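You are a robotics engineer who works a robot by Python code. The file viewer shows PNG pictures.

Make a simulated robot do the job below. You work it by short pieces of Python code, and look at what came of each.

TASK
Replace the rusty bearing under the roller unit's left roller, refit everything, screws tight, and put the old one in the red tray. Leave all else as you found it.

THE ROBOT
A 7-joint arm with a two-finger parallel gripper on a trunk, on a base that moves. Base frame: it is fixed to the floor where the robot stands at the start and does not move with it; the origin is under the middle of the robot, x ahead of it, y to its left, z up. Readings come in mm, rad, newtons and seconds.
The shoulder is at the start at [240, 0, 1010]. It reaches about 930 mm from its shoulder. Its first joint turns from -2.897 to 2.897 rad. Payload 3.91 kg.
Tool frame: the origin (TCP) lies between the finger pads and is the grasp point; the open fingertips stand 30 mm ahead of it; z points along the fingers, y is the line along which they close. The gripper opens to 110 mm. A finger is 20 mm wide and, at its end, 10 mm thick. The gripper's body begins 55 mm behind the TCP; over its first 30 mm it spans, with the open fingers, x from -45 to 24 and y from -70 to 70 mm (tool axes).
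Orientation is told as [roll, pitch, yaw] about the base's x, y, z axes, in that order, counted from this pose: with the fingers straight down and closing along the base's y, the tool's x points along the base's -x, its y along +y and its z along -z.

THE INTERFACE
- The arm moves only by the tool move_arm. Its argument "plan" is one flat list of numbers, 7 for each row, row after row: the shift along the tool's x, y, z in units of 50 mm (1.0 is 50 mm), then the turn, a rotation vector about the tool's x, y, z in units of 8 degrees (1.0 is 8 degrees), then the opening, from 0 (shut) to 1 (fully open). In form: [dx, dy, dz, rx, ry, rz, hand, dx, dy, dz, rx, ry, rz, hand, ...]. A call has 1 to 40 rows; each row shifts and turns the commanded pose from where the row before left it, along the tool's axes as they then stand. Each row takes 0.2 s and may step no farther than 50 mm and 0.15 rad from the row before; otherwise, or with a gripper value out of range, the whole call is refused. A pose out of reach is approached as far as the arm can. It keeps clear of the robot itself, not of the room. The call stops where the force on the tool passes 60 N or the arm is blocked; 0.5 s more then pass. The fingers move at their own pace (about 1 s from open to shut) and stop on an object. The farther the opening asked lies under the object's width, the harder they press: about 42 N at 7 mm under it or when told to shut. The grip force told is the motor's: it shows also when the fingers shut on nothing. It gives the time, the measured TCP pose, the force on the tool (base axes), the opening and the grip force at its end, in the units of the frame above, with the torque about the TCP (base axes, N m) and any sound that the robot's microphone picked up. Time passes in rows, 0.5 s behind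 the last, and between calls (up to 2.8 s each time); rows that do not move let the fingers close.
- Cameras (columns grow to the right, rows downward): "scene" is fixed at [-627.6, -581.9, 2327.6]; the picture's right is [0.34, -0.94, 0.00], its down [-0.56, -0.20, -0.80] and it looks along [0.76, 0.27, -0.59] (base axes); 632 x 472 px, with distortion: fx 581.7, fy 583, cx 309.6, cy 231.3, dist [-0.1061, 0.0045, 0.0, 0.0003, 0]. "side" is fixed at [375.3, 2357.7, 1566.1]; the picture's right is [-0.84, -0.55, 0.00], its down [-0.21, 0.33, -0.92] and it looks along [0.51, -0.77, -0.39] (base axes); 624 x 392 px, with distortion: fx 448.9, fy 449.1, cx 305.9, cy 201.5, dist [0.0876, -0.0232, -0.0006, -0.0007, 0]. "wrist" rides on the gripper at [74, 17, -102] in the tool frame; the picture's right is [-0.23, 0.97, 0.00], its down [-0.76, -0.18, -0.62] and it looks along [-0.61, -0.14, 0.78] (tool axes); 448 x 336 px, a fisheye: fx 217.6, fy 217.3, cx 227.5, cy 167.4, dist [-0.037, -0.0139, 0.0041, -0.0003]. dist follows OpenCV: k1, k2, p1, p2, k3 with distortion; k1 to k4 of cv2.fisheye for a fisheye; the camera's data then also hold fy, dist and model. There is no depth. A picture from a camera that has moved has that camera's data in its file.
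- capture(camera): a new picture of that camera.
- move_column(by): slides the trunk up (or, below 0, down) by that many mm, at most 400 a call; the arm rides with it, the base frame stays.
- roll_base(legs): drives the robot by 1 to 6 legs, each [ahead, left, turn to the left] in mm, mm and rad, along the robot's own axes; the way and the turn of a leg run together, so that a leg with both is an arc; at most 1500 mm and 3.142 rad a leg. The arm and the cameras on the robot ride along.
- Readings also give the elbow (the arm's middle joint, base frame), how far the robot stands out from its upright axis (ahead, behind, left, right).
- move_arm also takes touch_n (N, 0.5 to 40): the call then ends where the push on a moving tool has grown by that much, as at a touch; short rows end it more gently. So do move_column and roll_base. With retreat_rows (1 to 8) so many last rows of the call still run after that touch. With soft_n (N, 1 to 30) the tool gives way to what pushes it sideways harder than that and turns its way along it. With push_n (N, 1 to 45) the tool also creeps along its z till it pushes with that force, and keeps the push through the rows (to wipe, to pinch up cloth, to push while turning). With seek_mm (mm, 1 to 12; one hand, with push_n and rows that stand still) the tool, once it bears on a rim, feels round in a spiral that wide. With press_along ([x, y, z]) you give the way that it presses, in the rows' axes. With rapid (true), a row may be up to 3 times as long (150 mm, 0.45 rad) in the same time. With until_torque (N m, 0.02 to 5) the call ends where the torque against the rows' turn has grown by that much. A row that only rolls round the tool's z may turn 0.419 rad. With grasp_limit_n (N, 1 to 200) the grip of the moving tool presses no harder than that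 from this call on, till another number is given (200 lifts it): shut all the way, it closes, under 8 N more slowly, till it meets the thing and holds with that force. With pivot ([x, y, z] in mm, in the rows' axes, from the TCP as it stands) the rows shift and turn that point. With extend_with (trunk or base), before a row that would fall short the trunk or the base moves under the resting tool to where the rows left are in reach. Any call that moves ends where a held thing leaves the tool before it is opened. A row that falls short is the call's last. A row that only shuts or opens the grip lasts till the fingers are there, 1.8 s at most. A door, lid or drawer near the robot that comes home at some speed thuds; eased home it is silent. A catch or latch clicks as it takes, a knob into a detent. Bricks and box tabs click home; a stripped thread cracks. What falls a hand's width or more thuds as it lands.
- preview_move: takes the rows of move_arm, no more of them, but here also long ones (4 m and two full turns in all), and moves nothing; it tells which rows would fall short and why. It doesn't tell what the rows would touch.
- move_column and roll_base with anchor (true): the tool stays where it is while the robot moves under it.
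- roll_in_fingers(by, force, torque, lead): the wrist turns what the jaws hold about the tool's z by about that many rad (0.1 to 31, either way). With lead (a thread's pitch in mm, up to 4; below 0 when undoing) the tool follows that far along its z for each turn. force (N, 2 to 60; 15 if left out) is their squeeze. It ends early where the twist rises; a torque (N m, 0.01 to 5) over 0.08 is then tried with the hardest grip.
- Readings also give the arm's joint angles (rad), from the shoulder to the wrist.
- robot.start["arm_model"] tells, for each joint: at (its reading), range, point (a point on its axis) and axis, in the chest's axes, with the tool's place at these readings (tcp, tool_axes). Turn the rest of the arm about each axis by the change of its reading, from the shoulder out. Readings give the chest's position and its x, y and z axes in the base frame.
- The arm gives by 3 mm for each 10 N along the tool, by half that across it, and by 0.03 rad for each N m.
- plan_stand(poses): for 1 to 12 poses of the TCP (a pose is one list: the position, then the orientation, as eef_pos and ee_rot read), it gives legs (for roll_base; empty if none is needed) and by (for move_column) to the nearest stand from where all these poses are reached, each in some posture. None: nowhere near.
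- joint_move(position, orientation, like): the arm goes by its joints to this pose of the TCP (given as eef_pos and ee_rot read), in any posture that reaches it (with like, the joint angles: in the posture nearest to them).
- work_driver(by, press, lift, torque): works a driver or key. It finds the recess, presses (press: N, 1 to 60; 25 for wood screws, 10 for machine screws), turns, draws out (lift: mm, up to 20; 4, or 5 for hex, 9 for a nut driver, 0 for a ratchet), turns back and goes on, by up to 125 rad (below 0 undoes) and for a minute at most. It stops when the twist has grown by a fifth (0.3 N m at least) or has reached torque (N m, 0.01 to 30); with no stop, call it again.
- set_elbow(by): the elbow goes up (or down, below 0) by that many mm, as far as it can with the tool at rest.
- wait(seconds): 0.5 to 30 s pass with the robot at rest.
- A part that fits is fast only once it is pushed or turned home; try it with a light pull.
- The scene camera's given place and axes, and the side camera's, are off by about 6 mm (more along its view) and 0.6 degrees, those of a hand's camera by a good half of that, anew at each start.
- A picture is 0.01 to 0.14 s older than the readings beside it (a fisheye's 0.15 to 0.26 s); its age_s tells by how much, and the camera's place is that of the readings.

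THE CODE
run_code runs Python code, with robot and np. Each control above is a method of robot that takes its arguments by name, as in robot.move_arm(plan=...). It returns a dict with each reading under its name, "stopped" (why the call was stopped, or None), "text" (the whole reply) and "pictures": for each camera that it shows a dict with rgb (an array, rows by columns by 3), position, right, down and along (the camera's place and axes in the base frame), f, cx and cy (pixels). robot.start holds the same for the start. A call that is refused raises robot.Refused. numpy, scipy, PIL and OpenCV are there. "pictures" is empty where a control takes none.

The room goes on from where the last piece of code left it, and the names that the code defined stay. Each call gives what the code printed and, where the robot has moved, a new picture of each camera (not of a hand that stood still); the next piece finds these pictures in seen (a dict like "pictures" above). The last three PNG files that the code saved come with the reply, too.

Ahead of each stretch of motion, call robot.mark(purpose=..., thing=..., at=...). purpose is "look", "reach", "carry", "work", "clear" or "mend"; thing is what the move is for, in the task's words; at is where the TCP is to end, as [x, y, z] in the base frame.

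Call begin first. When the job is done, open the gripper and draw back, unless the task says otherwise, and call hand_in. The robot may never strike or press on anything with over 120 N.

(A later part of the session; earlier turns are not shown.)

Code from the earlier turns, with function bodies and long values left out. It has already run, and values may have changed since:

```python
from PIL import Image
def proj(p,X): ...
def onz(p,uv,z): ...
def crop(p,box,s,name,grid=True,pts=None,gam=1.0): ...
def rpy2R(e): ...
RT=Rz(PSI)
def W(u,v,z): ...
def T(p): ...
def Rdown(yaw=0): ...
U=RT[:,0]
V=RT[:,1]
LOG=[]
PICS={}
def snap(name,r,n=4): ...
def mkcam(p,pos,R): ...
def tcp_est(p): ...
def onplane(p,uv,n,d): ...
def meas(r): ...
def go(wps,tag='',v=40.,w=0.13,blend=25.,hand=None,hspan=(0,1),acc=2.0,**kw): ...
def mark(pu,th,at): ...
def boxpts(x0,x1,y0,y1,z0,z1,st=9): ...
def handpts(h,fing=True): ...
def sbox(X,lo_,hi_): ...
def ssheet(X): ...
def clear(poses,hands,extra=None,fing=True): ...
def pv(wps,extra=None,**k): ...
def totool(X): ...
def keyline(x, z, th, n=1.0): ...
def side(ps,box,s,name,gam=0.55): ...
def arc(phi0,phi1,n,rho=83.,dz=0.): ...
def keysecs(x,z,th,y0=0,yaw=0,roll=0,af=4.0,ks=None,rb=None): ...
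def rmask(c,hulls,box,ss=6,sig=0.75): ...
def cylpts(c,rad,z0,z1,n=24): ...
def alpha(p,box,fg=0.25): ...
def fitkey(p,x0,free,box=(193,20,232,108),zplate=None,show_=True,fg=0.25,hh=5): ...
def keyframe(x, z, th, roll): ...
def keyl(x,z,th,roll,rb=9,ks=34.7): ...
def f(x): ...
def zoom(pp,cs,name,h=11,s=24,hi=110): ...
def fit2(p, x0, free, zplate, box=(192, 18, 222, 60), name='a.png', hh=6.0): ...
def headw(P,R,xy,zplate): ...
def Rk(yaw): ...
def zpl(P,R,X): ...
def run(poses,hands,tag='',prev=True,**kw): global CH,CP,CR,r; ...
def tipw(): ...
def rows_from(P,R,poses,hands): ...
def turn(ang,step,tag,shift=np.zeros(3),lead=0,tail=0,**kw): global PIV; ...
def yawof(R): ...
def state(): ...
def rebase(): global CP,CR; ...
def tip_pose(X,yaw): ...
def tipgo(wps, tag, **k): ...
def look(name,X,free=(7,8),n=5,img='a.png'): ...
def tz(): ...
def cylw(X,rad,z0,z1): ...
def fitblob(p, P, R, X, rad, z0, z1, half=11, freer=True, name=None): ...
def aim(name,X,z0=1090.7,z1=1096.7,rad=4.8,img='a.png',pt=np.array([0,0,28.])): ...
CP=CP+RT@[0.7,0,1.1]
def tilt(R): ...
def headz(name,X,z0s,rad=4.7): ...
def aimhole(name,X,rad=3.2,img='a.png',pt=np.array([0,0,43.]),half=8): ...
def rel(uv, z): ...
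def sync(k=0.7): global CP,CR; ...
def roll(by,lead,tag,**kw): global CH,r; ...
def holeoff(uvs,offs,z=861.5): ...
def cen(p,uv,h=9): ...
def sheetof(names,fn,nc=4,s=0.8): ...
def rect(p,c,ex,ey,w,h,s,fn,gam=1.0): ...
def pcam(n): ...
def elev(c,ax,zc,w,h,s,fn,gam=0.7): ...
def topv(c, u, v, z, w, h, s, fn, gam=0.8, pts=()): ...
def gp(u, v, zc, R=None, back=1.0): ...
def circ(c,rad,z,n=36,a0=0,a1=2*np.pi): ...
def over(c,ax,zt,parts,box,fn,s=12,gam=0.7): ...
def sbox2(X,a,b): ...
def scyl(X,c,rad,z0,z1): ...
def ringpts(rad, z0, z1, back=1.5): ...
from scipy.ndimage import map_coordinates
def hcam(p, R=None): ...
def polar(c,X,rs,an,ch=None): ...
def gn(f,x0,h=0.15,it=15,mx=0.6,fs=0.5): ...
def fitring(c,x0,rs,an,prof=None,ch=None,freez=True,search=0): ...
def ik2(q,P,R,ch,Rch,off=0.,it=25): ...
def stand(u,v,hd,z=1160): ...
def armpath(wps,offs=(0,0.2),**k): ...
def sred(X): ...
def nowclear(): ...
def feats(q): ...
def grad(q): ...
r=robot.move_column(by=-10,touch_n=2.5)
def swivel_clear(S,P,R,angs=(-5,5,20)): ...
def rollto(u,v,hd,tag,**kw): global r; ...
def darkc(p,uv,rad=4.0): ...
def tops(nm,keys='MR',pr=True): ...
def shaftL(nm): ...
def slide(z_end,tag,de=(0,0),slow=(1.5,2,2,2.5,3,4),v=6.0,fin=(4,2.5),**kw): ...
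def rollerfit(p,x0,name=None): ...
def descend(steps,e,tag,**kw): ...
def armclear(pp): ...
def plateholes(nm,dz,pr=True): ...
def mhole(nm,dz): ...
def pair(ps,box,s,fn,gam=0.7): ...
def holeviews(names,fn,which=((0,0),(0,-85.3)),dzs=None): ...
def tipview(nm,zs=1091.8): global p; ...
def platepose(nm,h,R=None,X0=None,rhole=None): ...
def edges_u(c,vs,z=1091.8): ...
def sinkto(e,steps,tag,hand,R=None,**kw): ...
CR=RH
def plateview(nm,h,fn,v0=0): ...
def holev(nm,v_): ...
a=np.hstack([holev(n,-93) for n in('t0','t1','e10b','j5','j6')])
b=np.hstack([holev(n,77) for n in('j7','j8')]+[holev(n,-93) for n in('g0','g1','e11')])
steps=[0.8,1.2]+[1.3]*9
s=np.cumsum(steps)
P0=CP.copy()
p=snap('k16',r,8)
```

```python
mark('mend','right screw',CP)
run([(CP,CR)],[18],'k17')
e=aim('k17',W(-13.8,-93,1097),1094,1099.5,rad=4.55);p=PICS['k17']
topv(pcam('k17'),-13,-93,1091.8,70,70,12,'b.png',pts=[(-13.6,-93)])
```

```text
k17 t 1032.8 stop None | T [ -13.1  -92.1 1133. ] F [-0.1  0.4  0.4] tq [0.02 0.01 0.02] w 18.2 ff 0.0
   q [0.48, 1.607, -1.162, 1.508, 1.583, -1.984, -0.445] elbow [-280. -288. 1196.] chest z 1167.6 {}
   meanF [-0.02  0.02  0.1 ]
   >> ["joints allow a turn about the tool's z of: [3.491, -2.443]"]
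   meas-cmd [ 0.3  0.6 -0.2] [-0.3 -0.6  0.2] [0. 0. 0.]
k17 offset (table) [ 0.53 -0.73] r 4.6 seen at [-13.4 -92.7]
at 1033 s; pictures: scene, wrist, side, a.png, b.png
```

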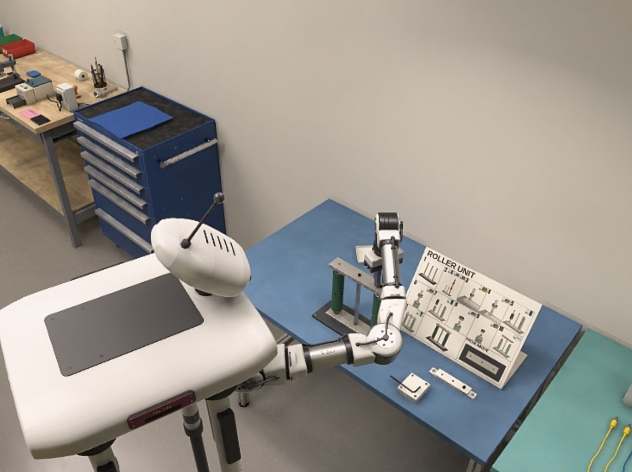

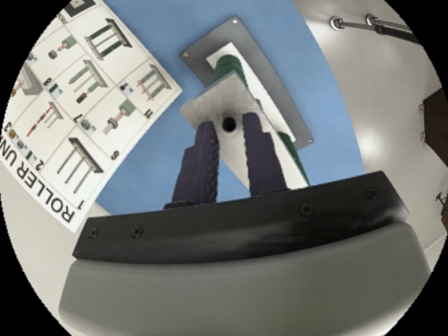

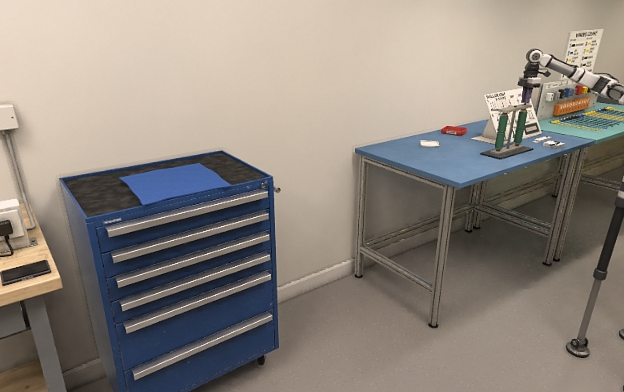

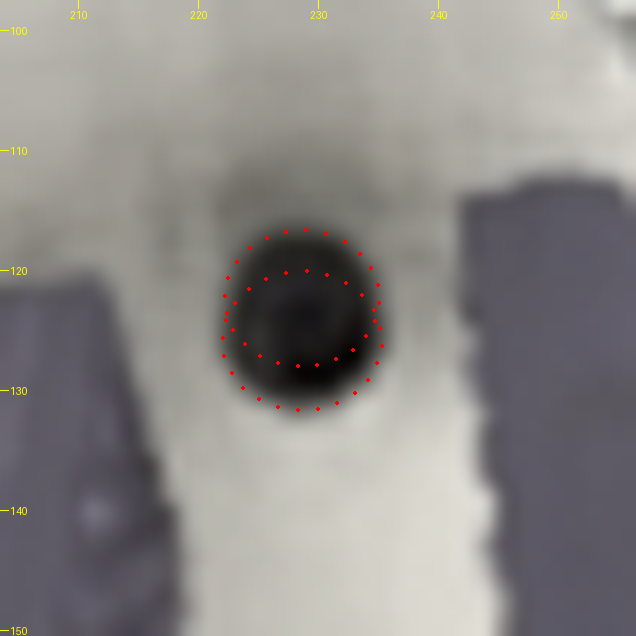

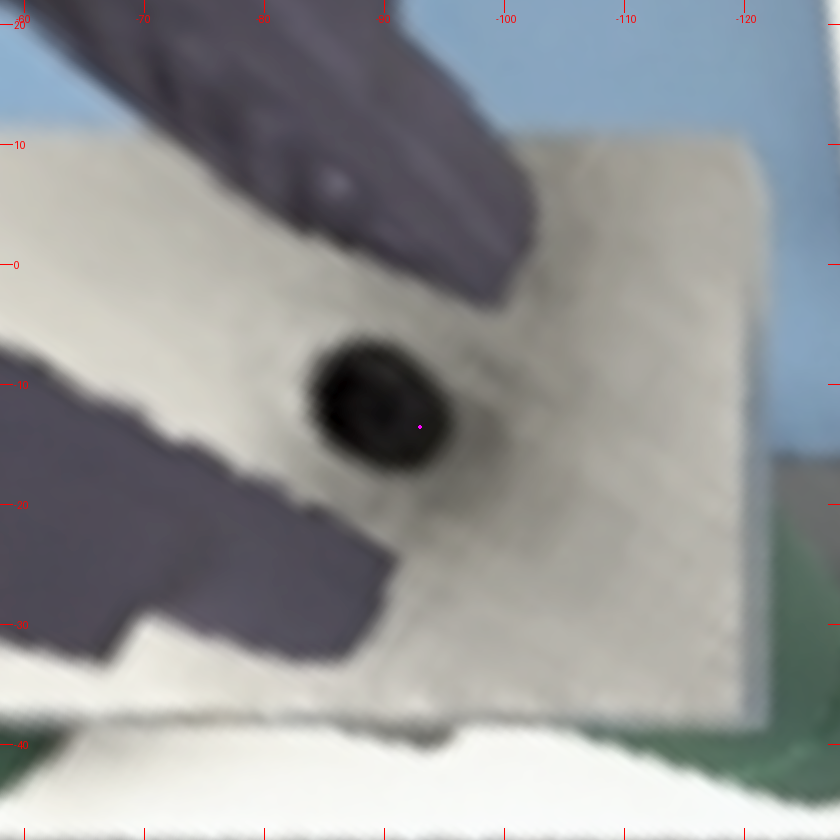

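```python
CR0=Rdown(yawof(CR))
sinkto(e*0.5,[1.5,2.3,2.2,1.5],'k18',18,R=CR0,touch_n=3)
e=aim('k18',W(-13.6,-93,1097),1094,1099.5,rad=4.55);print(T(CP))
```

```text
k18 t 1034.0 stop None | T [ -13.1  -92.9 1125.4] F [-0.9  0.3 -0.8] tq [ 0.   -0.01  0.04] w 18.2 ff 0.1
   q [0.518, 1.684, -1.276, 1.52, 1.672, -1.873, -0.45] elbow [-291. -296. 1218.] chest z 1169.0 {}
   >> ["joints allow a turn about the tool's z of: [3.491, -2.443]"]
   meas-cmd [-0.   0.2 -0.3] [ 0.5  1.  -1.7] [-1.9  0.7  0. ]
k18 offset (table) [-0.69 -0.79] r 4.61 seen at [-14.  -93.1]
[ -13.14  -93.08 1125.74]
at 1034 s; pictures: scene, wrist, side, a.png
```

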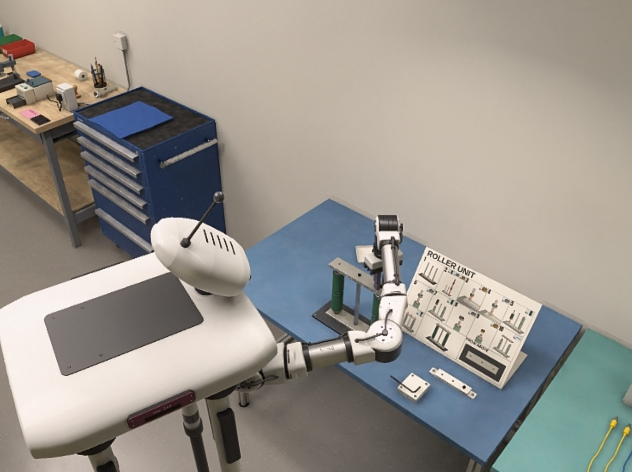

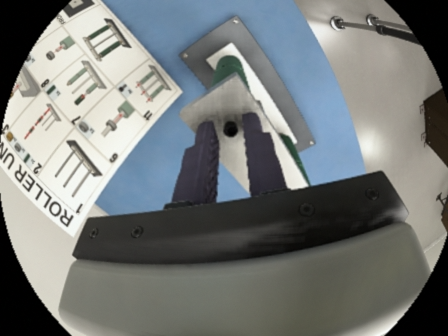

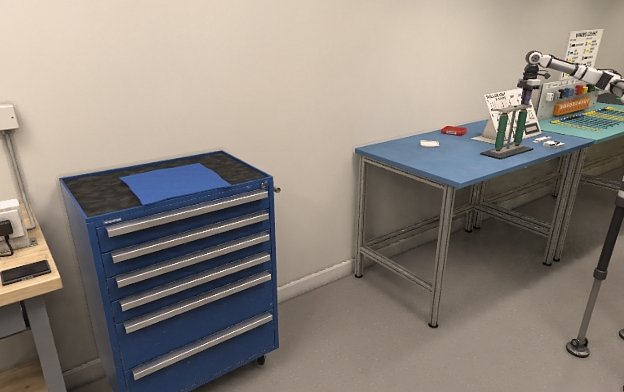

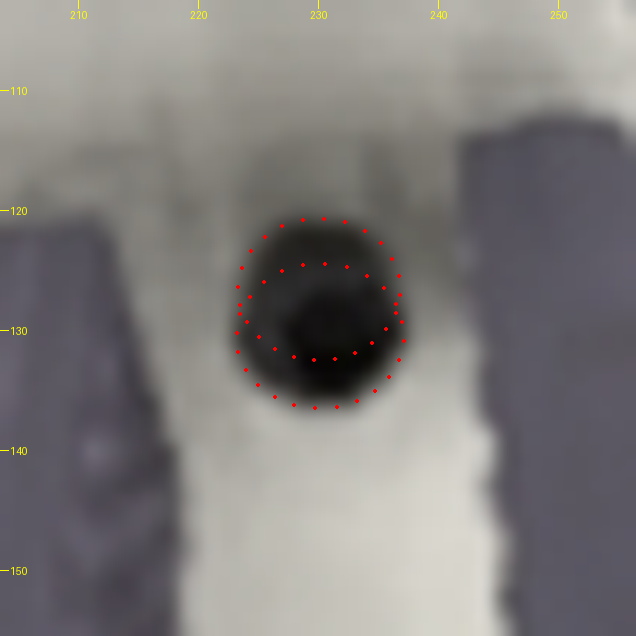

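```python
mark('work','right screw',W(-13.6,-93,1124))
roll(17.4,0.8,'k19',force=18);print(r['text'][-100:])
e=aim('k19',W(-13.6,-93,1095),1091.8,1097.3,rad=4.55);print(T(CP))
```

```text
k19 t 1079.9 stop the grip shut on nothing | T [ -12.5  -93.7 1131.4] F [ 0.1  0.2 -0.5] tq [-0.01  0.01  0.  ] w 0.0 ff 33.0
   q [0.482, 1.595, -1.152, 1.513, 1.567, -1.986, -0.438] elbow [-281. -288. 1191.] chest z 1165.5 {}
    ['fingers rolled: 9.425', 'strokes: 4', 'stopped: the grip shut on nothing']
   yaw 1.18 tilt [ 0.01 -0.  ]
1, 0.7821, 0.0], [0.0, 0.0, 1.0]]
fingers rolled: 9.425
strokes: 4
stopped: the grip shut on nothing
k19 offset (table) [-3.23  1.  ] r 5.82 seen at [-16.1 -92.5]
[ -12.65  -93.66 1130.75]
at 1080 s; pictures: scene, wrist, side, a.png
```

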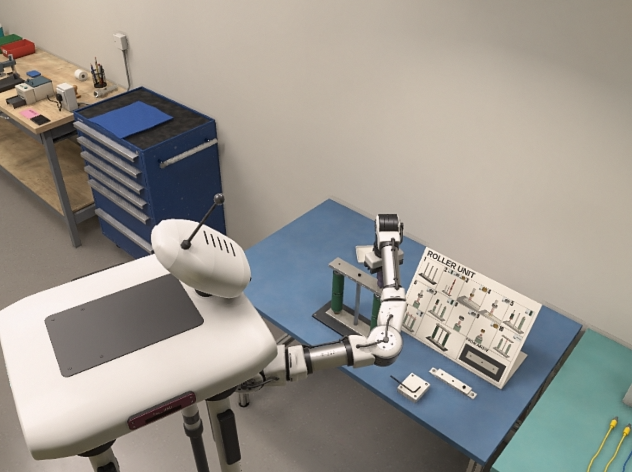

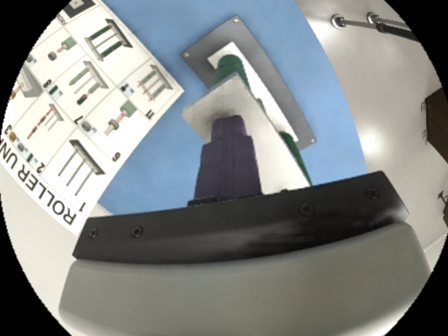

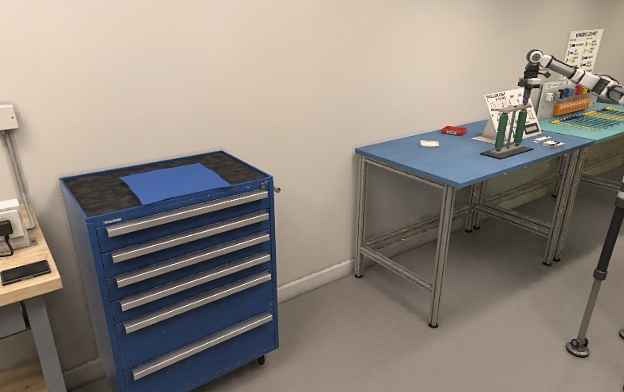

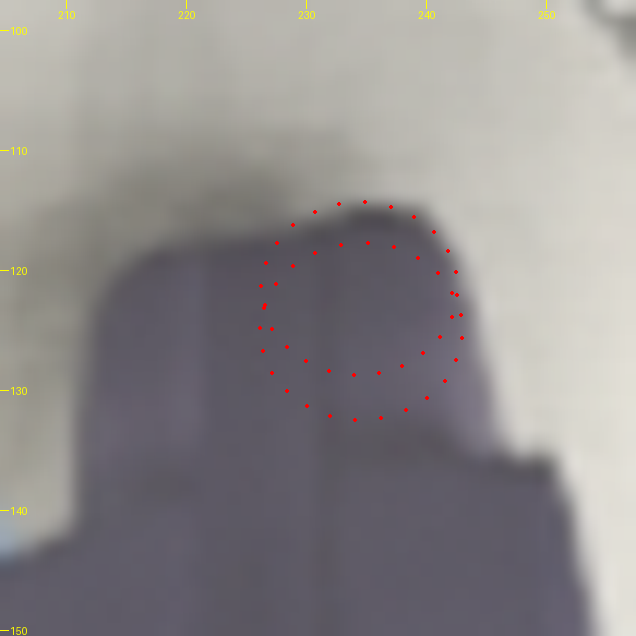

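```python
mark('mend','right screw',W(-13.6,-93,1124.5))
run([(CP,CR)],[18],'k20')
e=aim('k20',W(-13.8,-93,1096),1092.8,1098.3,rad=4.55);p=PICS['k20']
def headfit(nm,X,dzs=(0,1,2,3)):
    q_=PICS[nm];P=tcp_est(q_)
    for dz in dzs: print('  dz',dz,T(fitblob(q_,P,q_['Rt'],X,4.55,1091.8+dz,1097.3+dz,freer=False,half=10)[0])[:2].round(2))
for nm in('k17','k18','k20'):
    c=pcam(nm);print(nm,edges_u(c,(-105,-110,-115)))
    vv=np.arange(-126,-114,0.1);uv=proj(c,np.array([W(-28,a,1091.8) for a in vv]));g=map_coordinates(c['rgb'].astype(float)[...,0],[uv[:,1],uv[:,0]],order=3);d=np.gradient(g);w=np.clip(d-0.6*d.max(),0,None);print('  end',((vv*w).sum()/w.sum()).round(2))
    headfit(nm,W(-13.8,-93,1096),(0,2))
```

```text
k20 t 1080.9 stop None | T [ -12.5  -93.7 1131.4] F [ 0.3 -0.1 -0.6] tq [-0.02 -0.01 -0.02] w 18.1 ff 0.1
   q [0.482, 1.595, -1.152, 1.513, 1.567, -1.986, -0.438] elbow [-281. -288. 1191.] chest z 1165.5 {}
   meanF [ 0.1   0.08 -0.09]
   >> ["joints allow a turn about the tool's z of: [3.316, -2.443]"]
   meas-cmd [ 0.2 -0.   0.7] [-0.2  0.  -0.7] [0. 0. 0.]
k20 offset (table) [-0.18  0.85] r 4.65 seen at [-13.  -92.6]
k17 [array([-39.02, -40.52, -41.99]), array([11.39, 10.4 , 11.13])]
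  end -120.73
  dz 0 [-12.9  -90.98]
  dz 2 [-13.38 -91.8 ]
k18 [array([-39.04, -40.5 , -41.8 ]), array([ 5.94,  9.82, 10.04])]
  end -121.12
  dz 0 [-13.59 -92.03]
  dz 2 [-14.2  -92.95]
k20 [array([-38.65, -40.09, -41.76]), array([ 8.05, 12.48, 11.78])]
  end -120.44
  dz 0 [-12.68 -91.88]
  dz 2 [-13.25 -92.73]
at 1081 s; pictures: scene, wrist, side, a.png
```

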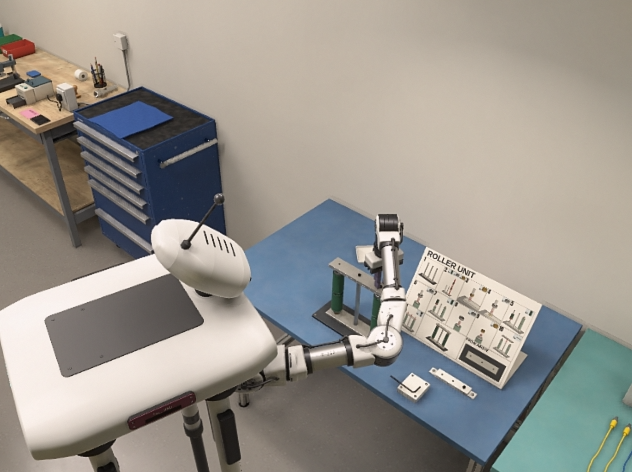

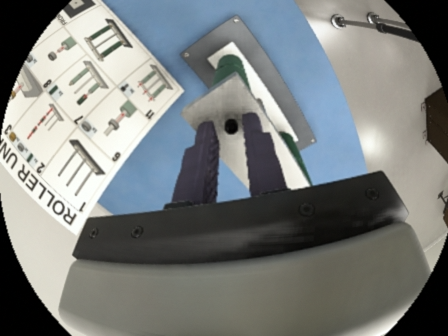

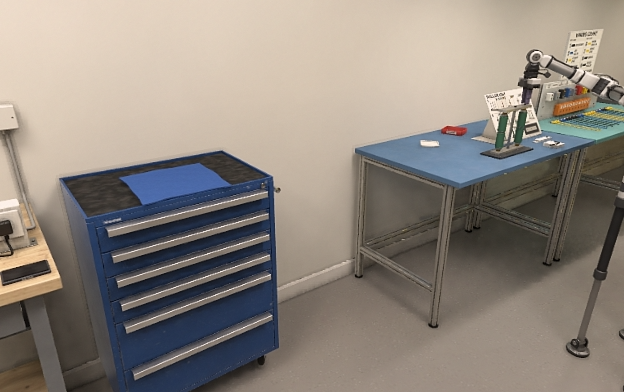

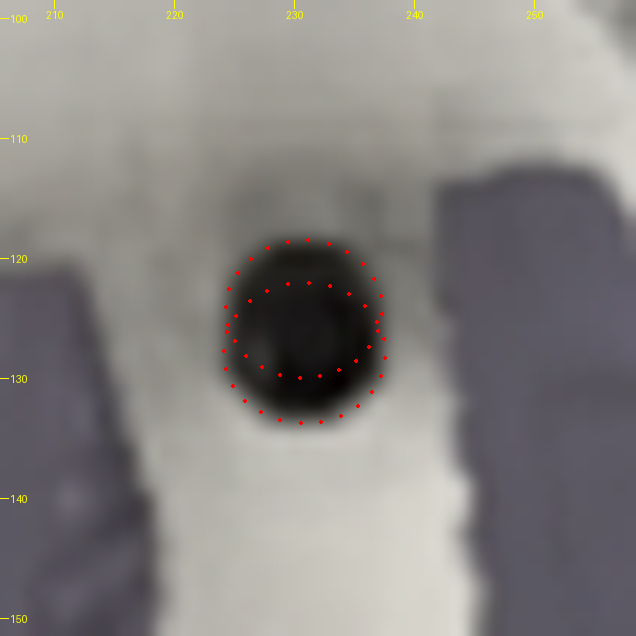

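```python
ims=[]
for nm in('f0','f1','f2','k13','k17','k20'):
    c=pcam(nm);q_=PICS[nm];print(nm,T(tcp_est(q_)).round(1),round(yawof(q_['Rt']),2),q_['width'])
    vv=np.arange(-126,-114,0.1);o=[]
    for u_ in(-30,-25,-20):
        uv=proj(c,np.array([W(u_,a,1091.8) for a in vv]));g=map_coordinates(c['rgb'].astype(float)[...,0],[uv[:,1],uv[:,0]],order=3);d=np.gradient(g);w=np.clip(d-0.6*d.max(),0,None);o.append(((vv*w).sum()/w.sum()).round(2))
    print('  end',o)
    if nm=='k13': print('  hole',T(onz(c,(228.82,113.29),1091.8)))
    else: headfit(nm,W(-13.8,-93,1096),(0,2))
    ims.append(np.array(topv(c,-13,-103,1091.8,46,56,10,None)))
Image.fromarray(np.vstack([np.hstack(ims[:3]),np.hstack(ims[3:])])).save('a.png')
```

```text
f0 [ -13.3  -95.2 1136.9] 1.57 22.3
  end [np.float64(-119.86), np.float64(-119.9), np.float64(-121.61)]
  dz 0 [-14.56 -93.01]
  dz 2 [-14.77 -94.01]
f1 [ -13.8  -92.9 1123.5] 1.57 19.5
  end [np.float64(-118.91), np.float64(-118.78), np.float64(-121.37)]
  dz 0 [-13.84 -91.56]
  dz 2 [-14.01 -92.74]
f2 [ -13.6  -92.4 1123.3] 1.57 19.5
  end [np.float64(-118.59), np.float64(-118.67), np.float64(-121.78)]
  dz 0 [-14.13 -91.15]
  dz 2 [-14.32 -92.27]
k13 [ -13.1  -92.8 1146.6] 1.89 8.2
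  end [np.float64(-120.17), np.float64(-120.53), np.float64(-120.36)]
  hole [ -12.58  -93.38 1091.8 ]
k17 [ -14.   -91.2 1133.7] 1.19 18.2
  end [np.float64(-120.36), np.float64(-121.05), np.float64(-119.83)]
  dz 0 [-12.9  -90.98]
  dz 2 [-13.38 -91.8 ]
k20 [ -13.2  -93.4 1131.4] 1.18 18.1
  end [np.float64(-120.84), np.float64(-120.69), np.float64(-120.49)]
  dz 0 [-12.68 -91.88]
  dz 2 [-13.25 -92.73]
at 1081 s; pictures: a.png
```

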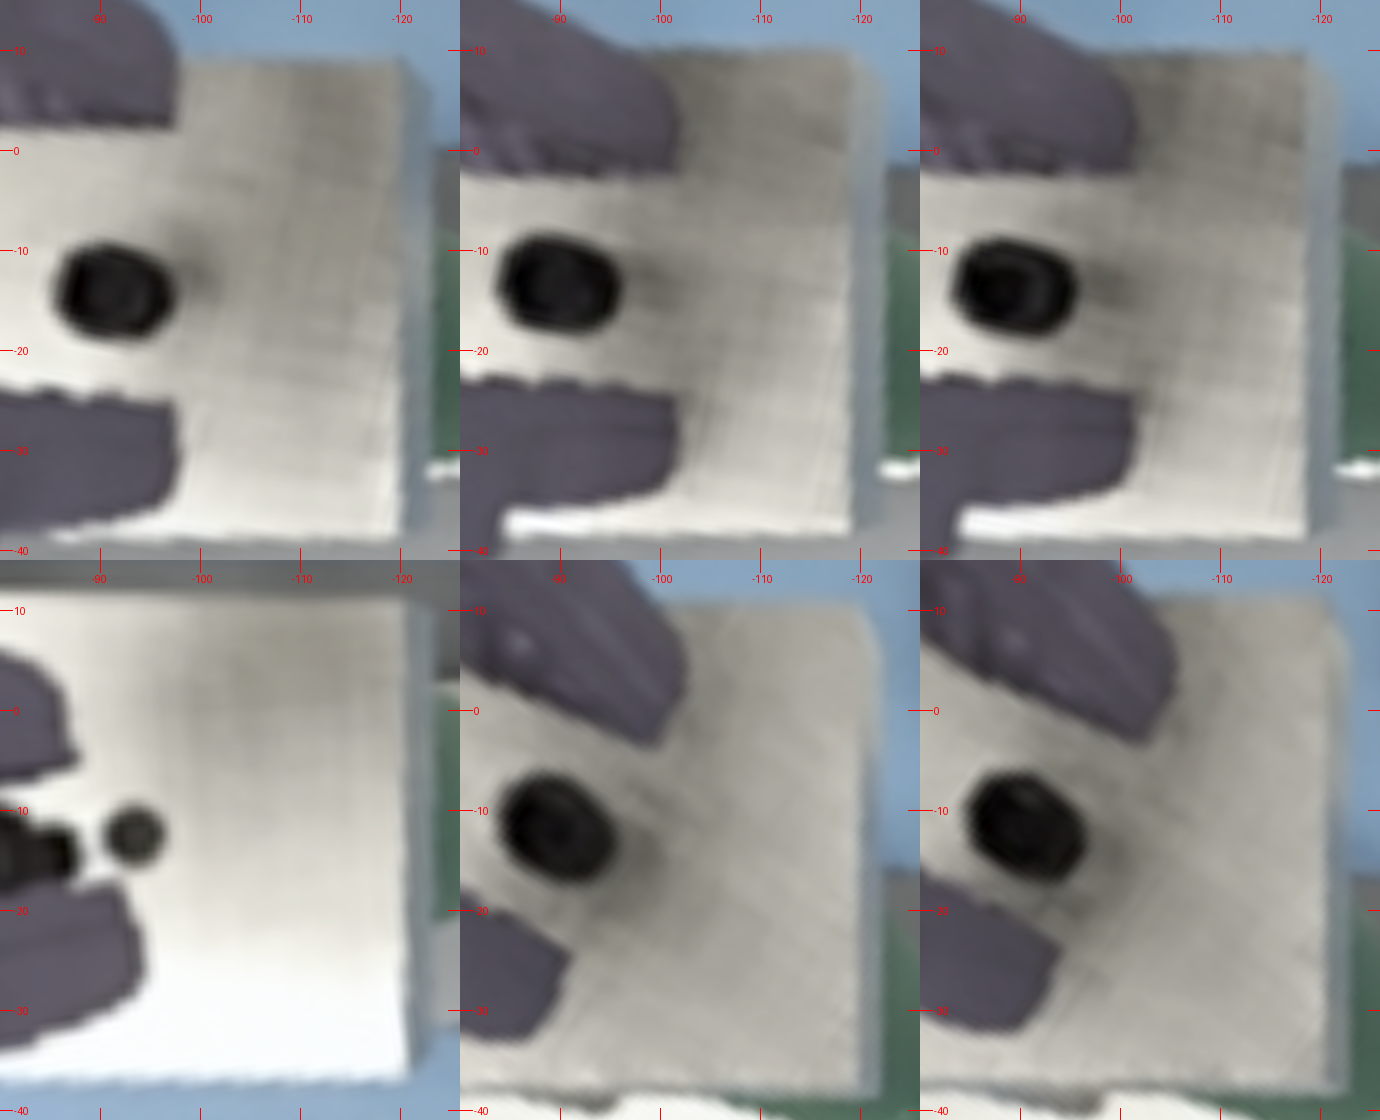

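```python
e=aim('k20',W(-13.8,-93,1097),1094.5,1100,rad=4.55)
CR0=Rdown(yawof(CR))
sinkto(e*0.6,[1.3,2,1.8,1.0],'k21',16,R=CR0,touch_n=3)
e=aim('k21',W(-13.6,-93,1097),1094.5,1100,rad=4.55);print(T(CP))
YAW=yawof(CR)
def stroke(y1,tag,step=0.3,tq=0.14):
    global YAW,CR
    run([(CP,CR)],[0],tag+'s',grasp_limit_n=200)
    if r['finger_force']<30: run([(CP,CR)],[0],tag+'s2')
    assert r['width']>6
    n=int(np.ceil((YAW-y1)/step));ys=np.linspace(YAW,y1,n+1)[1:];P0=CP.copy()
    run([(P0,Rdown(y)) for y in ys],[0]*n,tag,until_torque=tq)
    ym=yawof(meas(r)[1]);ym+=2*np.pi*np.round((ys[min(n-1,n-1)] -ym)/(2*np.pi)) if r['stopped'] is None else 0
    if r['stopped'] is None: YAW=y1
    else: YAW=ym if ym>y1-0.3 else ym+2*np.pi;CR=Rdown(YAW)
    print('   yaw',round(YAW,2));return r['stopped'] is not None
def unwind(y1,tag,step=0.4):
    global YAW
    n=int(np.ceil((y1-YAW)/step));ys=np.linspace(YAW,y1,n+1)[1:];P0=CP.copy()
    run([(P0,CR)]+[(P0,Rdown(y)) for y in ys],[17]*(n+1),tag);YAW=y1
```

```text
k20 offset (table) [-0.69  0.1 ] r 4.58 seen at [-13.5 -93.4]
k21 t 1082.2 stop None | T [ -14.3  -92.9 1125.1] F [-0.   0.6 -0.8] tq [-0.04  0.02  0.  ] w 16.1 ff 0.1
   q [0.52, 1.67, -1.264, 1.525, 1.662, -1.883, -0.438] elbow [-290. -299. 1217.] chest z 1169.8 {}
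   >> ["joints allow a turn about the tool's z of: [3.491, -2.443]"]
   meas-cmd [-1.2  0.7  0.5] [-1.7  1.4 -0.9] [-0. -0.  2.]
k21 offset (table) [ 1.03 -0.38] r 4.53 seen at [-13.5 -92.8]
[ -13.06  -93.6  1124.65]
at 1082 s; pictures: scene, wrist, side, a.png
```

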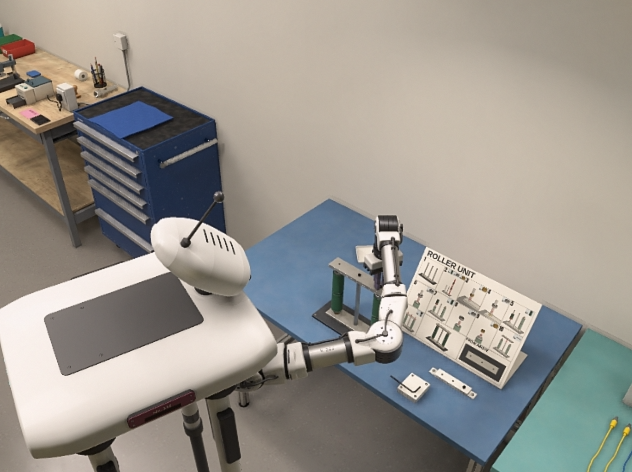

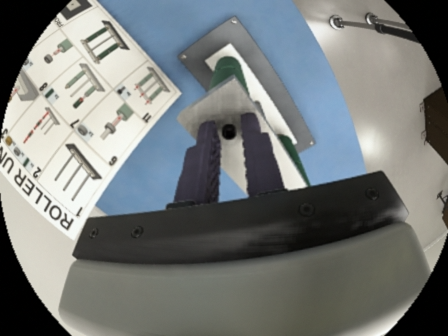

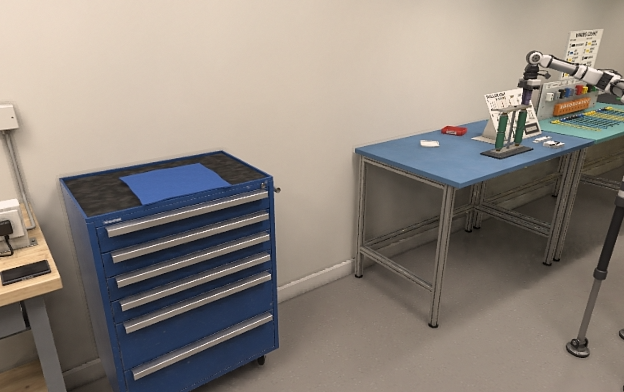

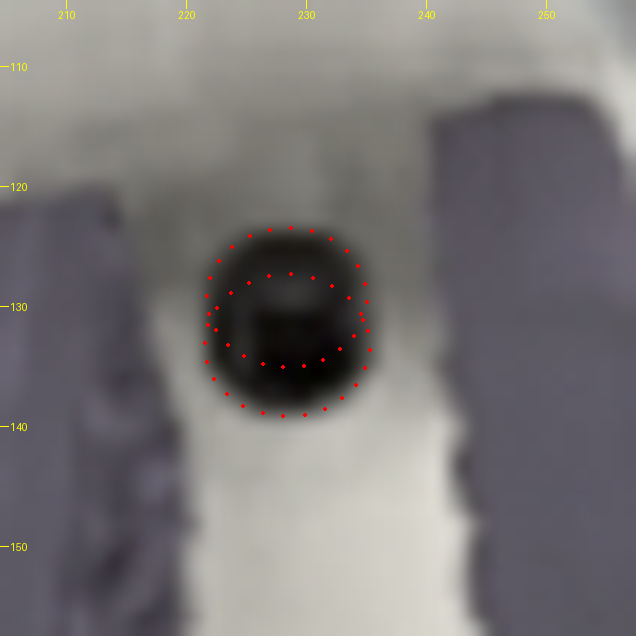

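```python
mark('work','right screw',CP)
run([(CP+e*0.4,CR)],[13],'k22')
st=stroke(-1.9,'k23')
p=snap('k23',r,3)
```

```text
k22 t 1083.2 stop None | T [ -14.3  -93.2 1124.7] F [ 0.2  0.4 -0.1] tq [ 0.01 -0.01  0.01] w 12.8 ff 0.0
   q [0.527, 1.696, -1.283, 1.524, 1.688, -1.862, -0.442] elbow [-290. -297. 1221.] chest z 1167.3 {}
   >> ["joints allow a turn about the tool's z of: [3.491, -2.443]"]
   meas-cmd [-1.6  0.5  0.1] [-1.7  1.2 -0.2] [0.8 1.8 4. ]
k23s t 1084.0 stop None | T [ -14.5  -93.4 1125.3] F [ 3.  -0.8  0.5] tq [ 0.01  0.   -0.02] w 8.2 ff 41.8
   q [0.527, 1.696, -1.283, 1.524, 1.686, -1.861, -0.443] elbow [-293. -296. 1224.] chest z 1167.3 {}
   meanF [ 1.02 -0.51  0.15]
   >> ["joints allow a turn about the tool's z of: [3.491, -2.443]"]
   meas-cmd [-1.9  0.3  0.7] [-1.1  0.9 -0.4] [-0.8 -1.8  2. ]
k23 t 1086.6 stop None | T [ -14.5  -93.5 1124.8] F [-2.4 -1.8  0.5] tq [-0.    0.03  0.01] w 8.2 ff 41.1
   q [0.564, 1.93, -1.534, 1.522, 1.929, -1.628, 2.583] elbow [-313. -291. 1299.] chest z 1170.5 {}
   >> ["joints allow a turn about the tool's z of: [0.524, -5.585]"]
   meas-cmd [-1.8  0.2  0.2] [-0.7  1.1 -0.7] [-3.1  3.2 -6. ]
   yaw -1.9
at 1087 s; pictures: scene, wrist, side
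```

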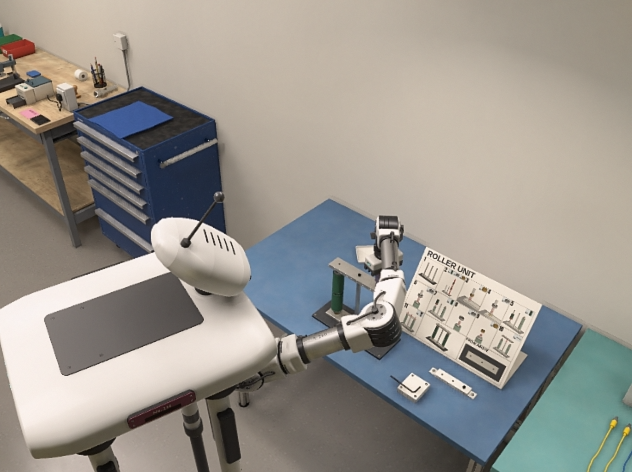

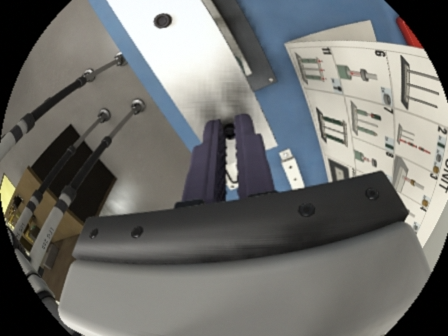

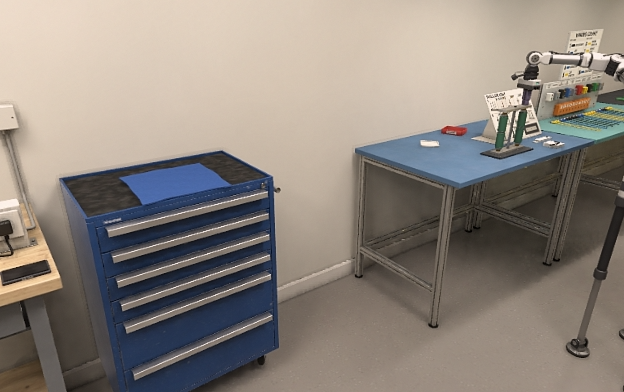

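```python
for k in range(3):
    unwind(3.3,'k24u%d'%k);p=snap('k24u%d'%k,r,3)
    st=stroke(-1.9,'k24_%d'%k)
    if st or abs(r['wrist_torque'][2])>0.12: break
p=snap('k24',r,4);pair([PICS[n] for n in PICS if n.startswith('k24')],(212,112,248,148),10,'a.png',0.5)
```

```text
k24u0 t 1090.1 stop None | T [ -14.5  -93.  1125.7] F [0.3 0.9 0.3] tq [-0.01  0.06 -0.01] w 17.5 ff 0.2
   q [0.545, 1.778, -1.37, 1.52, 1.773, -1.78, -2.587] elbow [-298. -297. 1248.] chest z 1167.6 {}
   >> ["joints allow a turn about the tool's z of: [5.585, -0.349]"]
   meas-cmd [-1.8  0.8  1.1] [ 0.   0.3 -0.3] [0.8 1.1 8. ]
k24_0s t 1090.9 stop None | T [ -12.7  -93.  1124.6] F [-0.2 -1.2  0.8] tq [-0.02  0.    0.05] w 7.9 ff 42.0
   q [0.545, 1.78, -1.37, 1.518, 1.773, -1.78, -2.58] elbow [-298. -297. 1248.] chest z 1167.8 {}
   meanF [ 0.21 -0.51  0.33]
   >> ["joints allow a turn about the tool's z of: [5.585, -0.349]"]
   meas-cmd [-0.   0.8 -0. ] [ 0.6 -0.4  0.7] [-2.  -0.3  1. ]
k24_0 t 1094.9 stop None | T [ -12.   -93.1 1123.3] F [ 0.2 -0.5  0.6] tq [0.03 0.09 0.02] w 7.9 ff 42.3
   q [0.565, 1.918, -1.52, 1.522, 1.92, -1.637, 2.581] elbow [-311. -295. 1295.] chest z 1169.3 {}
   >> ["joints allow a turn about the tool's z of: [0.524, -5.585]"]
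   meas-cmd [ 0.7  0.6 -1.3] [-1.9  0.6 -1.2] [ 4.8  1.5 -1. ]
   yaw -1.9
k24u1 t 1098.6 stop None | T [ -12.   -93.6 1123.8] F [ 1.   0.3 -0.5] tq [ 0.01  0.01 -0.01] w 16.8 ff 0.0
   q [0.545, 1.766, -1.361, 1.518, 1.763, -1.789, -2.588] elbow [-297. -299. 1248.] chest z 1168.8 {}
   >> ["joints allow a turn about the tool's z of: [5.585, -0.349]"]
   meas-cmd [ 0.7  0.2 -0.8] [-0.8 -0.6 -0.3] [-0.5  3.   9. ]
k24_1s t 1099.4 stop None | T [ -12.   -93.1 1123.7] F [ 0.3 -0.7  0.2] tq [ 0.05 -0.   -0.01] w 8.3 ff 42.2
   q [0.545, 1.766, -1.361, 1.52, 1.763, -1.789, -2.576] elbow [-297. -299. 1248.] chest z 1168.8 {}
   meanF [-0.19  0.09  0.06]
   >> ["joints allow a turn about the tool's z of: [5.585, -0.349]"]
   meas-cmd [ 0.7  0.6 -0.9] [-1.2 -0.1 -0.4] [ 0.2  5.1 -1. ]
k24_1 t 1101.2 stop stopped in row 7: the torque grew by the amount asked; the commanded pose is now the measured one | T [ -12.   -93.  1123.5] F [-0.4 -0.8 -0.3] tq [ 0.04  0.04 -0.02] w 8.3 ff 41.9
   q [0.557, 1.84, -1.436, 1.52, 1.838, -1.716, -1.084] elbow [-305. -299. 1269.] chest z 1169.2 {}
   >> ["joints allow a turn about the tool's z of: [4.189, -1.92]", 'stopped in row 7: the torque grew by the amount asked; the commanded pose is now the measured one']
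   meas-cmd [ 0.6  0.8 -1.1] [-0.9  0.6  0.4] [1.1 4.3 5.7]
   yaw 1.79
at 1101 s; pictures: scene, wrist, side, a.png
```

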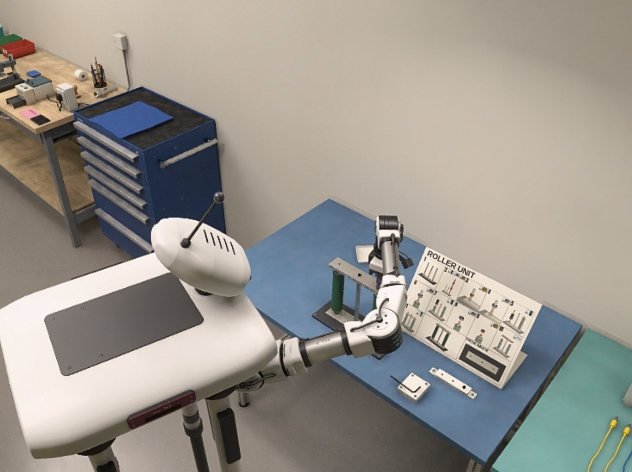

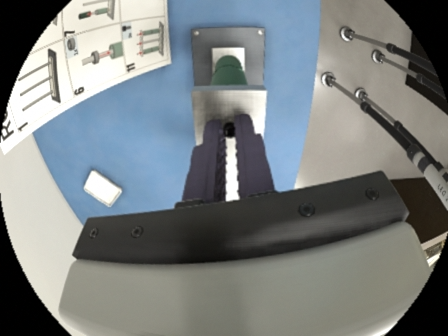

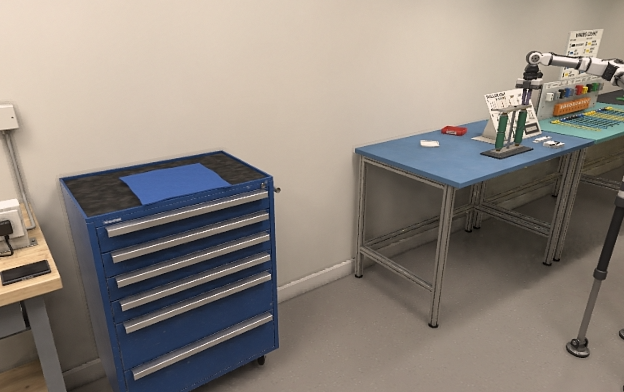

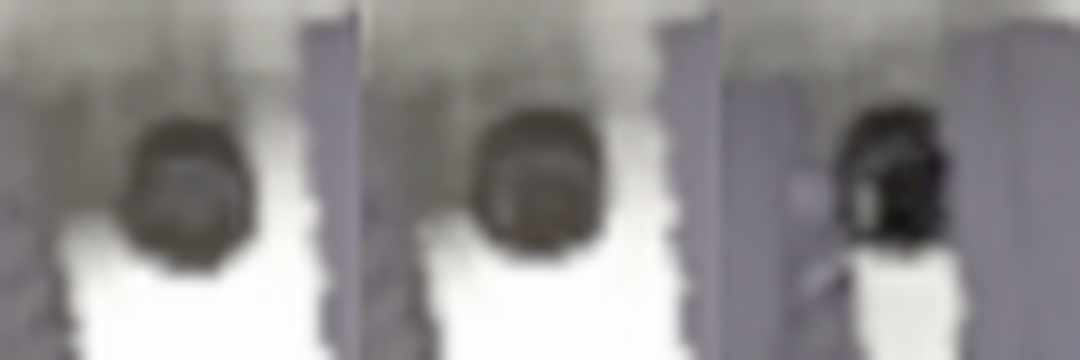

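```python
import inspect
for i,(t,d) in enumerate(LOG[:150]):
    Rr=rpy2R(d['ee_rot'])
    print(i,t,d['t'],T(d['eef_pos']).round(1),'z',(Rr[:,2]@RT).round(2),'yaw',round(yawof(Rr),2),'w',d['width'],'q7',d['joint angles'][6],'el',T(d['elbow']).round()[[0,2]],(d['stopped'] or '')[:12])
```

```text
down 218.8 [ -12.9  -92.7 1123.6] z [-0.  0. -1.] yaw 1.57 w 19.5 q7 -0.88 el [-308. 1280.] 
72 feel 220.1 [ -12.7  -92.3 1123.4] z [-0.  0. -1.] yaw 1.57 w 19.5 q7 -0.878 el [-306. 1274.] stopped in r
73 centre 220.7 [ -13.1  -93.5 1123.9] z [-0.  0. -1.] yaw 1.57 w 19.5 q7 -0.876 el [-306. 1275.] 
74 roll 287.8 [ -13.9  -93.4 1128.8] z [ 0.   -0.01 -1.  ] yaw -2.97 w 16.1 q7 -2.562 el [-276. 1184.] 
75 reset 289.1 [ -15.5  -93.7 1126.3] z [-0.  0. -1.] yaw -2.96 w 16.1 q7 -2.566 el [-289. 1210.] 
76 roll 328.5 [ -13.1  -92.9 1130.5] z [-0.   -0.01 -1.  ] yaw -2.96 w 8.5 q7 -2.569 el [-283. 1205.] it has come 
77 lift 329.9 [ -12.7  -93.  1150.9] z [-0.   -0.01 -1.  ] yaw -2.96 w 8.5 q7 -2.604 el [-296. 1259.] 
78 toH1 333.8 [   3.7 -349.8  921.5] z [ 0.   -0.01 -1.  ] yaw 1.9 w 7.8 q7 -1.74 el [-356. 1153.] 
79 near 334.8 [   5.4 -345.9  910.4] z [ 0.  0. -1.] yaw 1.9 w 7.8 q7 -1.745 el [-357. 1146.] 
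80 align 335.7 [   7.4 -348.9  906.8] z [-0.  0. -1.] yaw 1.9 w 7.8 q7 -1.752 el [-353. 1140.] 
81 in 336.9 [   6.9 -348.5  906.6] z [-0.  0. -1.] yaw 1.9 w 7.8 q7 -1.752 el [-350. 1143.] stopped in r
82 in 340.8 [   5.4 -349.7  893.5] z [ 0.  0. -1.] yaw 1.9 w 7.8 q7 -1.754 el [-355. 1136.] stopped in r
83 open 342.2 [   5.6 -349.9  896.6] z [-0.  0. -1.] yaw 1.9 w 19.8 q7 -1.752 el [-353. 1137.] 
84 toM 346.2 [ -13.3   -9.4 1136.5] z [ 0.  0. -1.] yaw 1.57 w 19.8 q7 -0.724 el [-276. 1275.] 
85 down 347.4 [ -14.8   -7.2 1125.8] z [ 0.  0. -1.] yaw 1.57 w 19.8 q7 -0.716 el [-272. 1266.] 
86 centre 348.6 [ -13.9   -9.6 1123.7] z [ 0.  0. -1.] yaw 1.57 w 19.8 q7 -0.717 el [-272. 1267.] 
87 roll 417.8 [ -13.9   -7.  1127.9] z [ 0.   -0.01 -1.  ] yaw -2.77 w 15.5 q7 -2.604 el [-241. 1179.] 
88 deeper 419.3 [ -12.5   -8.5 1122.8] z [-0. -0. -1.] yaw -2.77 w 15.5 q7 -2.615 el [-249. 1209.] 
89 roll 459.6 [ -13.2   -7.4 1128.8] z [-0.01 -0.01 -1.  ] yaw -2.77 w 8.2 q7 -2.611 el [-250. 1201.] it has come 
90 lift 461.0 [ -13.8   -7.6 1147.2] z [-0.01 -0.01 -1.  ] yaw -2.77 w 8.4 q7 -2.637 el [-261. 1242.] 
91 toH2 466.7 [   6.1 -391.8  912.9] z [ 0. -0. -1.] yaw 1.9 w 8.4 q7 -1.864 el [-357. 1129.] 
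92 align 468.2 [   4.9 -387.4  903.3] z [ 0. -0. -1.] yaw 1.9 w 8.4 q7 -1.855 el [-356. 1125.] 
93 in 469.9 [   5.4 -388.1  893.2] z [ 0. -0. -1.] yaw 1.9 w 8.4 q7 -1.857 el [-356. 1124.] 
94 open 471.3 [   6.2 -386.5  897. ] z [ 0. -0. -1.] yaw 1.9 w 20.5 q7 -1.857 el [-357. 1124.] 
95 toL 476.0 [ -14.    74.7 1133.6] z [ 0. -0. -1.] yaw 1.57 w 20.5 q7 -0.616 el [-245. 1270.] 
96 down 477.4 [ -11.8   76.5 1126. ] z [ 0. -0. -1.] yaw 1.57 w 20.5 q7 -0.614 el [-243. 1262.] 
97 centre 478.3 [ -12.3   76.7 1124.4] z [-0.  0. -1.] yaw 1.57 w 20.5 q7 -0.614 el [-244. 1265.] 
98 roll 547.6 [ -13.    76.4 1127.3] z [-0.01  0.01 -1.  ] yaw -2.6 w 15.4 q7 -2.681 el [-217. 1179.] 
99 deeper 548.9 [ -12.4   76.4 1125.1] z [ 0. -0. -1.] yaw -2.6 w 15.4 q7 -2.686 el [-223. 1205.] 
100 roll 588.5 [ -13.3   76.5 1128.3] z [ 0.  0. -1.] yaw -2.77 w 8.5 q7 -2.506 el [-221. 1195.] it has come 
101 lift 590.2 [ -13.1   75.6 1149.5] z [ 0.  0. -1.] yaw -2.77 w 8.3 q7 -2.541 el [-237. 1251.] 
102 toH3 596.5 [   5.5 -429.7  917.3] z [ 0. -0. -1.] yaw 1.9 w 8.3 q7 -1.988 el [-348. 1134.] 
103 i8 597.9 [   7.2 -429.8  905.1] z [ 0. -0. -1.] yaw 1.9 w 8.3 q7 -1.988 el [-351. 1126.] 
104 i9 600.1 [   4.8 -428.4  893.1] z [ 0.  0. -1.] yaw 1.9 w 8.3 q7 -1.981 el [-351. 1116.] 
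105 i10 601.6 [   6.4 -428.   895.6] z [-0.  0. -1.] yaw 1.9 w 20.5 q7 -1.991 el [-350. 1118.] 
106 t0 606.1 [ -11.8   -6.9 1126.8] z [-0.01 -0.   -1.  ] yaw 1.57 w 65.3 q7 -0.709 el [-263. 1262.] 
107 t1 607.3 [ -15.1   -6.9 1113.9] z [-0.01 -0.   -1.  ] yaw 1.57 w 58.5 q7 -0.696 el [-267. 1252.] 
108 t2 609.2 [ -12.2   -7.4 1114.5] z [-0.01 -0.   -1.  ] yaw 1.57 w 47.8 q7 -0.7 el [-268. 1254.] 
109 t3 611.3 [ -12.1   -7.7 1135. ] z [-0.01 -0.   -1.  ] yaw 1.57 w 47.8 q7 -0.709 el [-268. 1262.] 
110 t4 615.6 [-131.4   -6.5  889.5] z [-0.01 -0.   -1.  ] yaw 1.57 w 47.8 q7 -0.393 el [-298. 1152.] 
111 t5 617.5 [-130.    -6.5  883.1] z [-0.01 -0.   -1.  ] yaw 1.57 w 47.8 q7 -0.393 el [-296. 1152.] stopped in r
112 t6 619.2 [-130.7   -7.3  880.3] z [-0.01 -0.   -1.  ] yaw 1.57 w 60.0 q7 -0.394 el [-296. 1146.] 
113 u0 623.3 [ -78.8   76.7 1103.1] z [ 0.83 -0.   -0.56] yaw -3.14 w 40.2 q7 -1.457 el [-288. 1264.] 
114 u1 625.7 [ -30.9   77.7 1094.7] z [ 0.83 -0.   -0.56] yaw 3.14 w 35.3 q7 -1.525 el [-276. 1249.] 
115 u2 627.4 [ -31.9   78.7 1096.2] z [ 0.83 -0.   -0.56] yaw 3.14 w 20.4 q7 -1.525 el [-276. 1249.] 
116 u3 629.3 [ -30.2   78.6 1117.9] z [ 0.83 -0.   -0.56] yaw 3.14 w 20.4 q7 -1.559 el [-281. 1256.] 
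117 u4 633.4 [-137.5  185.3  879.8] z [ 0.83 -0.   -0.56] yaw 3.14 w 20.4 q7 -1.014 el [-201. 1139.] 
118 u5 634.9 [-136.3  186.5  878.2] z [ 0.83 -0.   -0.56] yaw 3.14 w 20.4 q7 -1.012 el [-201. 1133.] stopped in r
119 u6 635.9 [-136.   186.1  878.2] z [ 0.83 -0.   -0.56] yaw 3.14 w 31.5 q7 -1.012 el [-201. 1133.] 
120 v0 638.9 [ -28.4   78.  1023.8] z [ 0.83  0.   -0.56] yaw 3.14 w 57.5 q7 -1.386 el [-269. 1236.] 
121 v1 640.8 [ -27.3   77.2 1023.2] z [ 0.83  0.   -0.56] yaw 3.14 w 39.1 q7 -1.388 el [-268. 1236.] 
122 v2 646.4 [ -28.8   76.3 1139.7] z [ 0.83  0.   -0.56] yaw 3.14 w 39.1 q7 -1.62 el [-284. 1256.] 
123 v3 651.6 [-58.6 306.1 904.3] z [ 0.83  0.   -0.56] yaw 3.14 w 39.1 q7 -1.19 el [-197. 1137.] 
124 v4 654.0 [-58.4 305.5 894.8] z [ 0.83 -0.   -0.56] yaw 3.14 w 39.1 q7 -1.183 el [-199. 1128.] stopped in r
125 v5 655.1 [-58.4 305.5 894.8] z [ 0.83  0.   -0.56] yaw 3.14 w 58.5 q7 -1.183 el [-199. 1128.] 
126 x0 658.9 [-28.5  79.4 937.1] z [ 0.83  0.   -0.56] yaw 3.14 w 58.5 q7 -1.241 el [-250. 1199.] 
127 x1 661.6 [-27.5  76.6 935.6] z [ 0.83 -0.   -0.56] yaw 3.14 w 39.2 q7 -1.232 el [-250. 1201.] 
128 x2 670.7 [ -27.8   74.6 1139. ] z [ 0.83 -0.   -0.56] yaw 3.14 w 39.2 q7 -1.614 el [-282. 1258.] 
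129 x3 675.1 [-58.3 221.1 901.8] z [ 0.83 -0.   -0.56] yaw 3.14 w 39.2 q7 -1.182 el [-201. 1139.] 
130 x4 677.4 [-57.3 219.1 892.7] z [ 0.83 -0.   -0.56] yaw 3.14 w 39.2 q7 -1.168 el [-198. 1140.] stopped in r
131 x5 678.5 [-57.2 219.  892.7] z [ 0.83 -0.   -0.56] yaw 3.14 w 58.1 q7 -1.168 el [-198. 1140.] 
132 y0 682.2 [-31.3  75.3 911.4] z [ 0.83  0.   -0.56] yaw 3.14 w 48.1 q7 -1.211 el [-246. 1181.] 
133 y1 684.1 [-31.9  77.1 909.1] z [ 0.83  0.   -0.56] yaw 3.14 w 30.6 q7 -1.21 el [-245. 1179.] 
134 y2 693.6 [ -33.    78.4 1119.6] z [ 0.83  0.   -0.56] yaw 3.14 w 30.6 q7 -1.539 el [-283. 1269.] 
135 y3 695.3 [ -32.8   78.  1180.8] z [ 0.83  0.   -0.56] yaw 3.14 w 30.6 q7 -1.667 el [-289. 1275.] 
136 y4 697.5 [ 105.1  517.7 1180.8] z [ 0.75  0.36 -0.56] yaw -2.7 w 30.6 q7 -1.667 el [  29. 1276.] 
137 y5 704.2 [ 407.1 -113.7 1014. ] z [ 0.61 -0.57 -0.56] yaw 2.39 w 30.6 q7 -1.735 el [ -59. 1157.] 
138 y6 705.7 [ 407.  -114.1 1014.2] z [ 0.6  -0.57 -0.56] yaw 2.39 w 30.6 q7 -1.367 el [ -35. 1291.] 
139 y7 707.4 [ 409.6 -121.9  967.2] z [ 0.6  -0.57 -0.56] yaw 2.37 w 30.6 q7 -1.382 el [ -36. 1233.] 
140 y8 708.5 [ 409.7 -121.8  967.7] z [ 0.6  -0.57 -0.56] yaw 2.38 w 30.6 q7 -1.22 el [ -16. 1277.] 
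141 y9 709.7 [ 406.7 -122.1  886.2] z [ 0.6  -0.57 -0.55] yaw 2.38 w 30.6 q7 -1.246 el [ -23. 1190.] 
142 y10 711.0 [ 407.  -122.3  880.7] z [ 0.6  -0.57 -0.56] yaw 2.38 w 30.6 q7 -1.246 el [ -21. 1184.] the force on
143 z0 711.8 [ 407.  -122.3  880.7] z [ 0.6  -0.57 -0.56] yaw 2.38 w 45.8 q7 -1.246 el [ -19. 1185.] 
144 z1 713.4 [ 377.4  -96.7 1083.9] z [ 0.6  -0.57 -0.56] yaw 2.38 w 45.8 q7 -1.604 el [ -81. 1254.] 
145 n0 716.7 [ 322.8  226.2 1083.7] z [ 0.61 -0.56 -0.56] yaw 2.39 w 45.8 q7 -1.602 el [-139. 1256.] 
146 n1 719.7 [324.8 211.6 897. ] z [ 0.58 -0.6  -0.56] yaw 2.34 w 49.8 q7 -1.374 el [-104. 1153.] 
147 n2 722.0 [325.9 214.5 882.5] z [ 0.58 -0.6  -0.56] yaw 2.34 w 42.7 q7 -1.363 el [-102. 1142.] 
148 n3 722.7 [326.4 213.3 881.2] z [ 0.58 -0.6  -0.56] yaw 2.34 w 29.3 q7 -1.361 el [-102. 1140.] 
149 n4 726.7 [ 299.7  290.8 1170.2] z [ 0.79 -0.25 -0.56] yaw 2.84 w 29.3 q7 -2.023 el [-188. 1274.]
at 1101 s; pictures: none, as the robot has not moved
```

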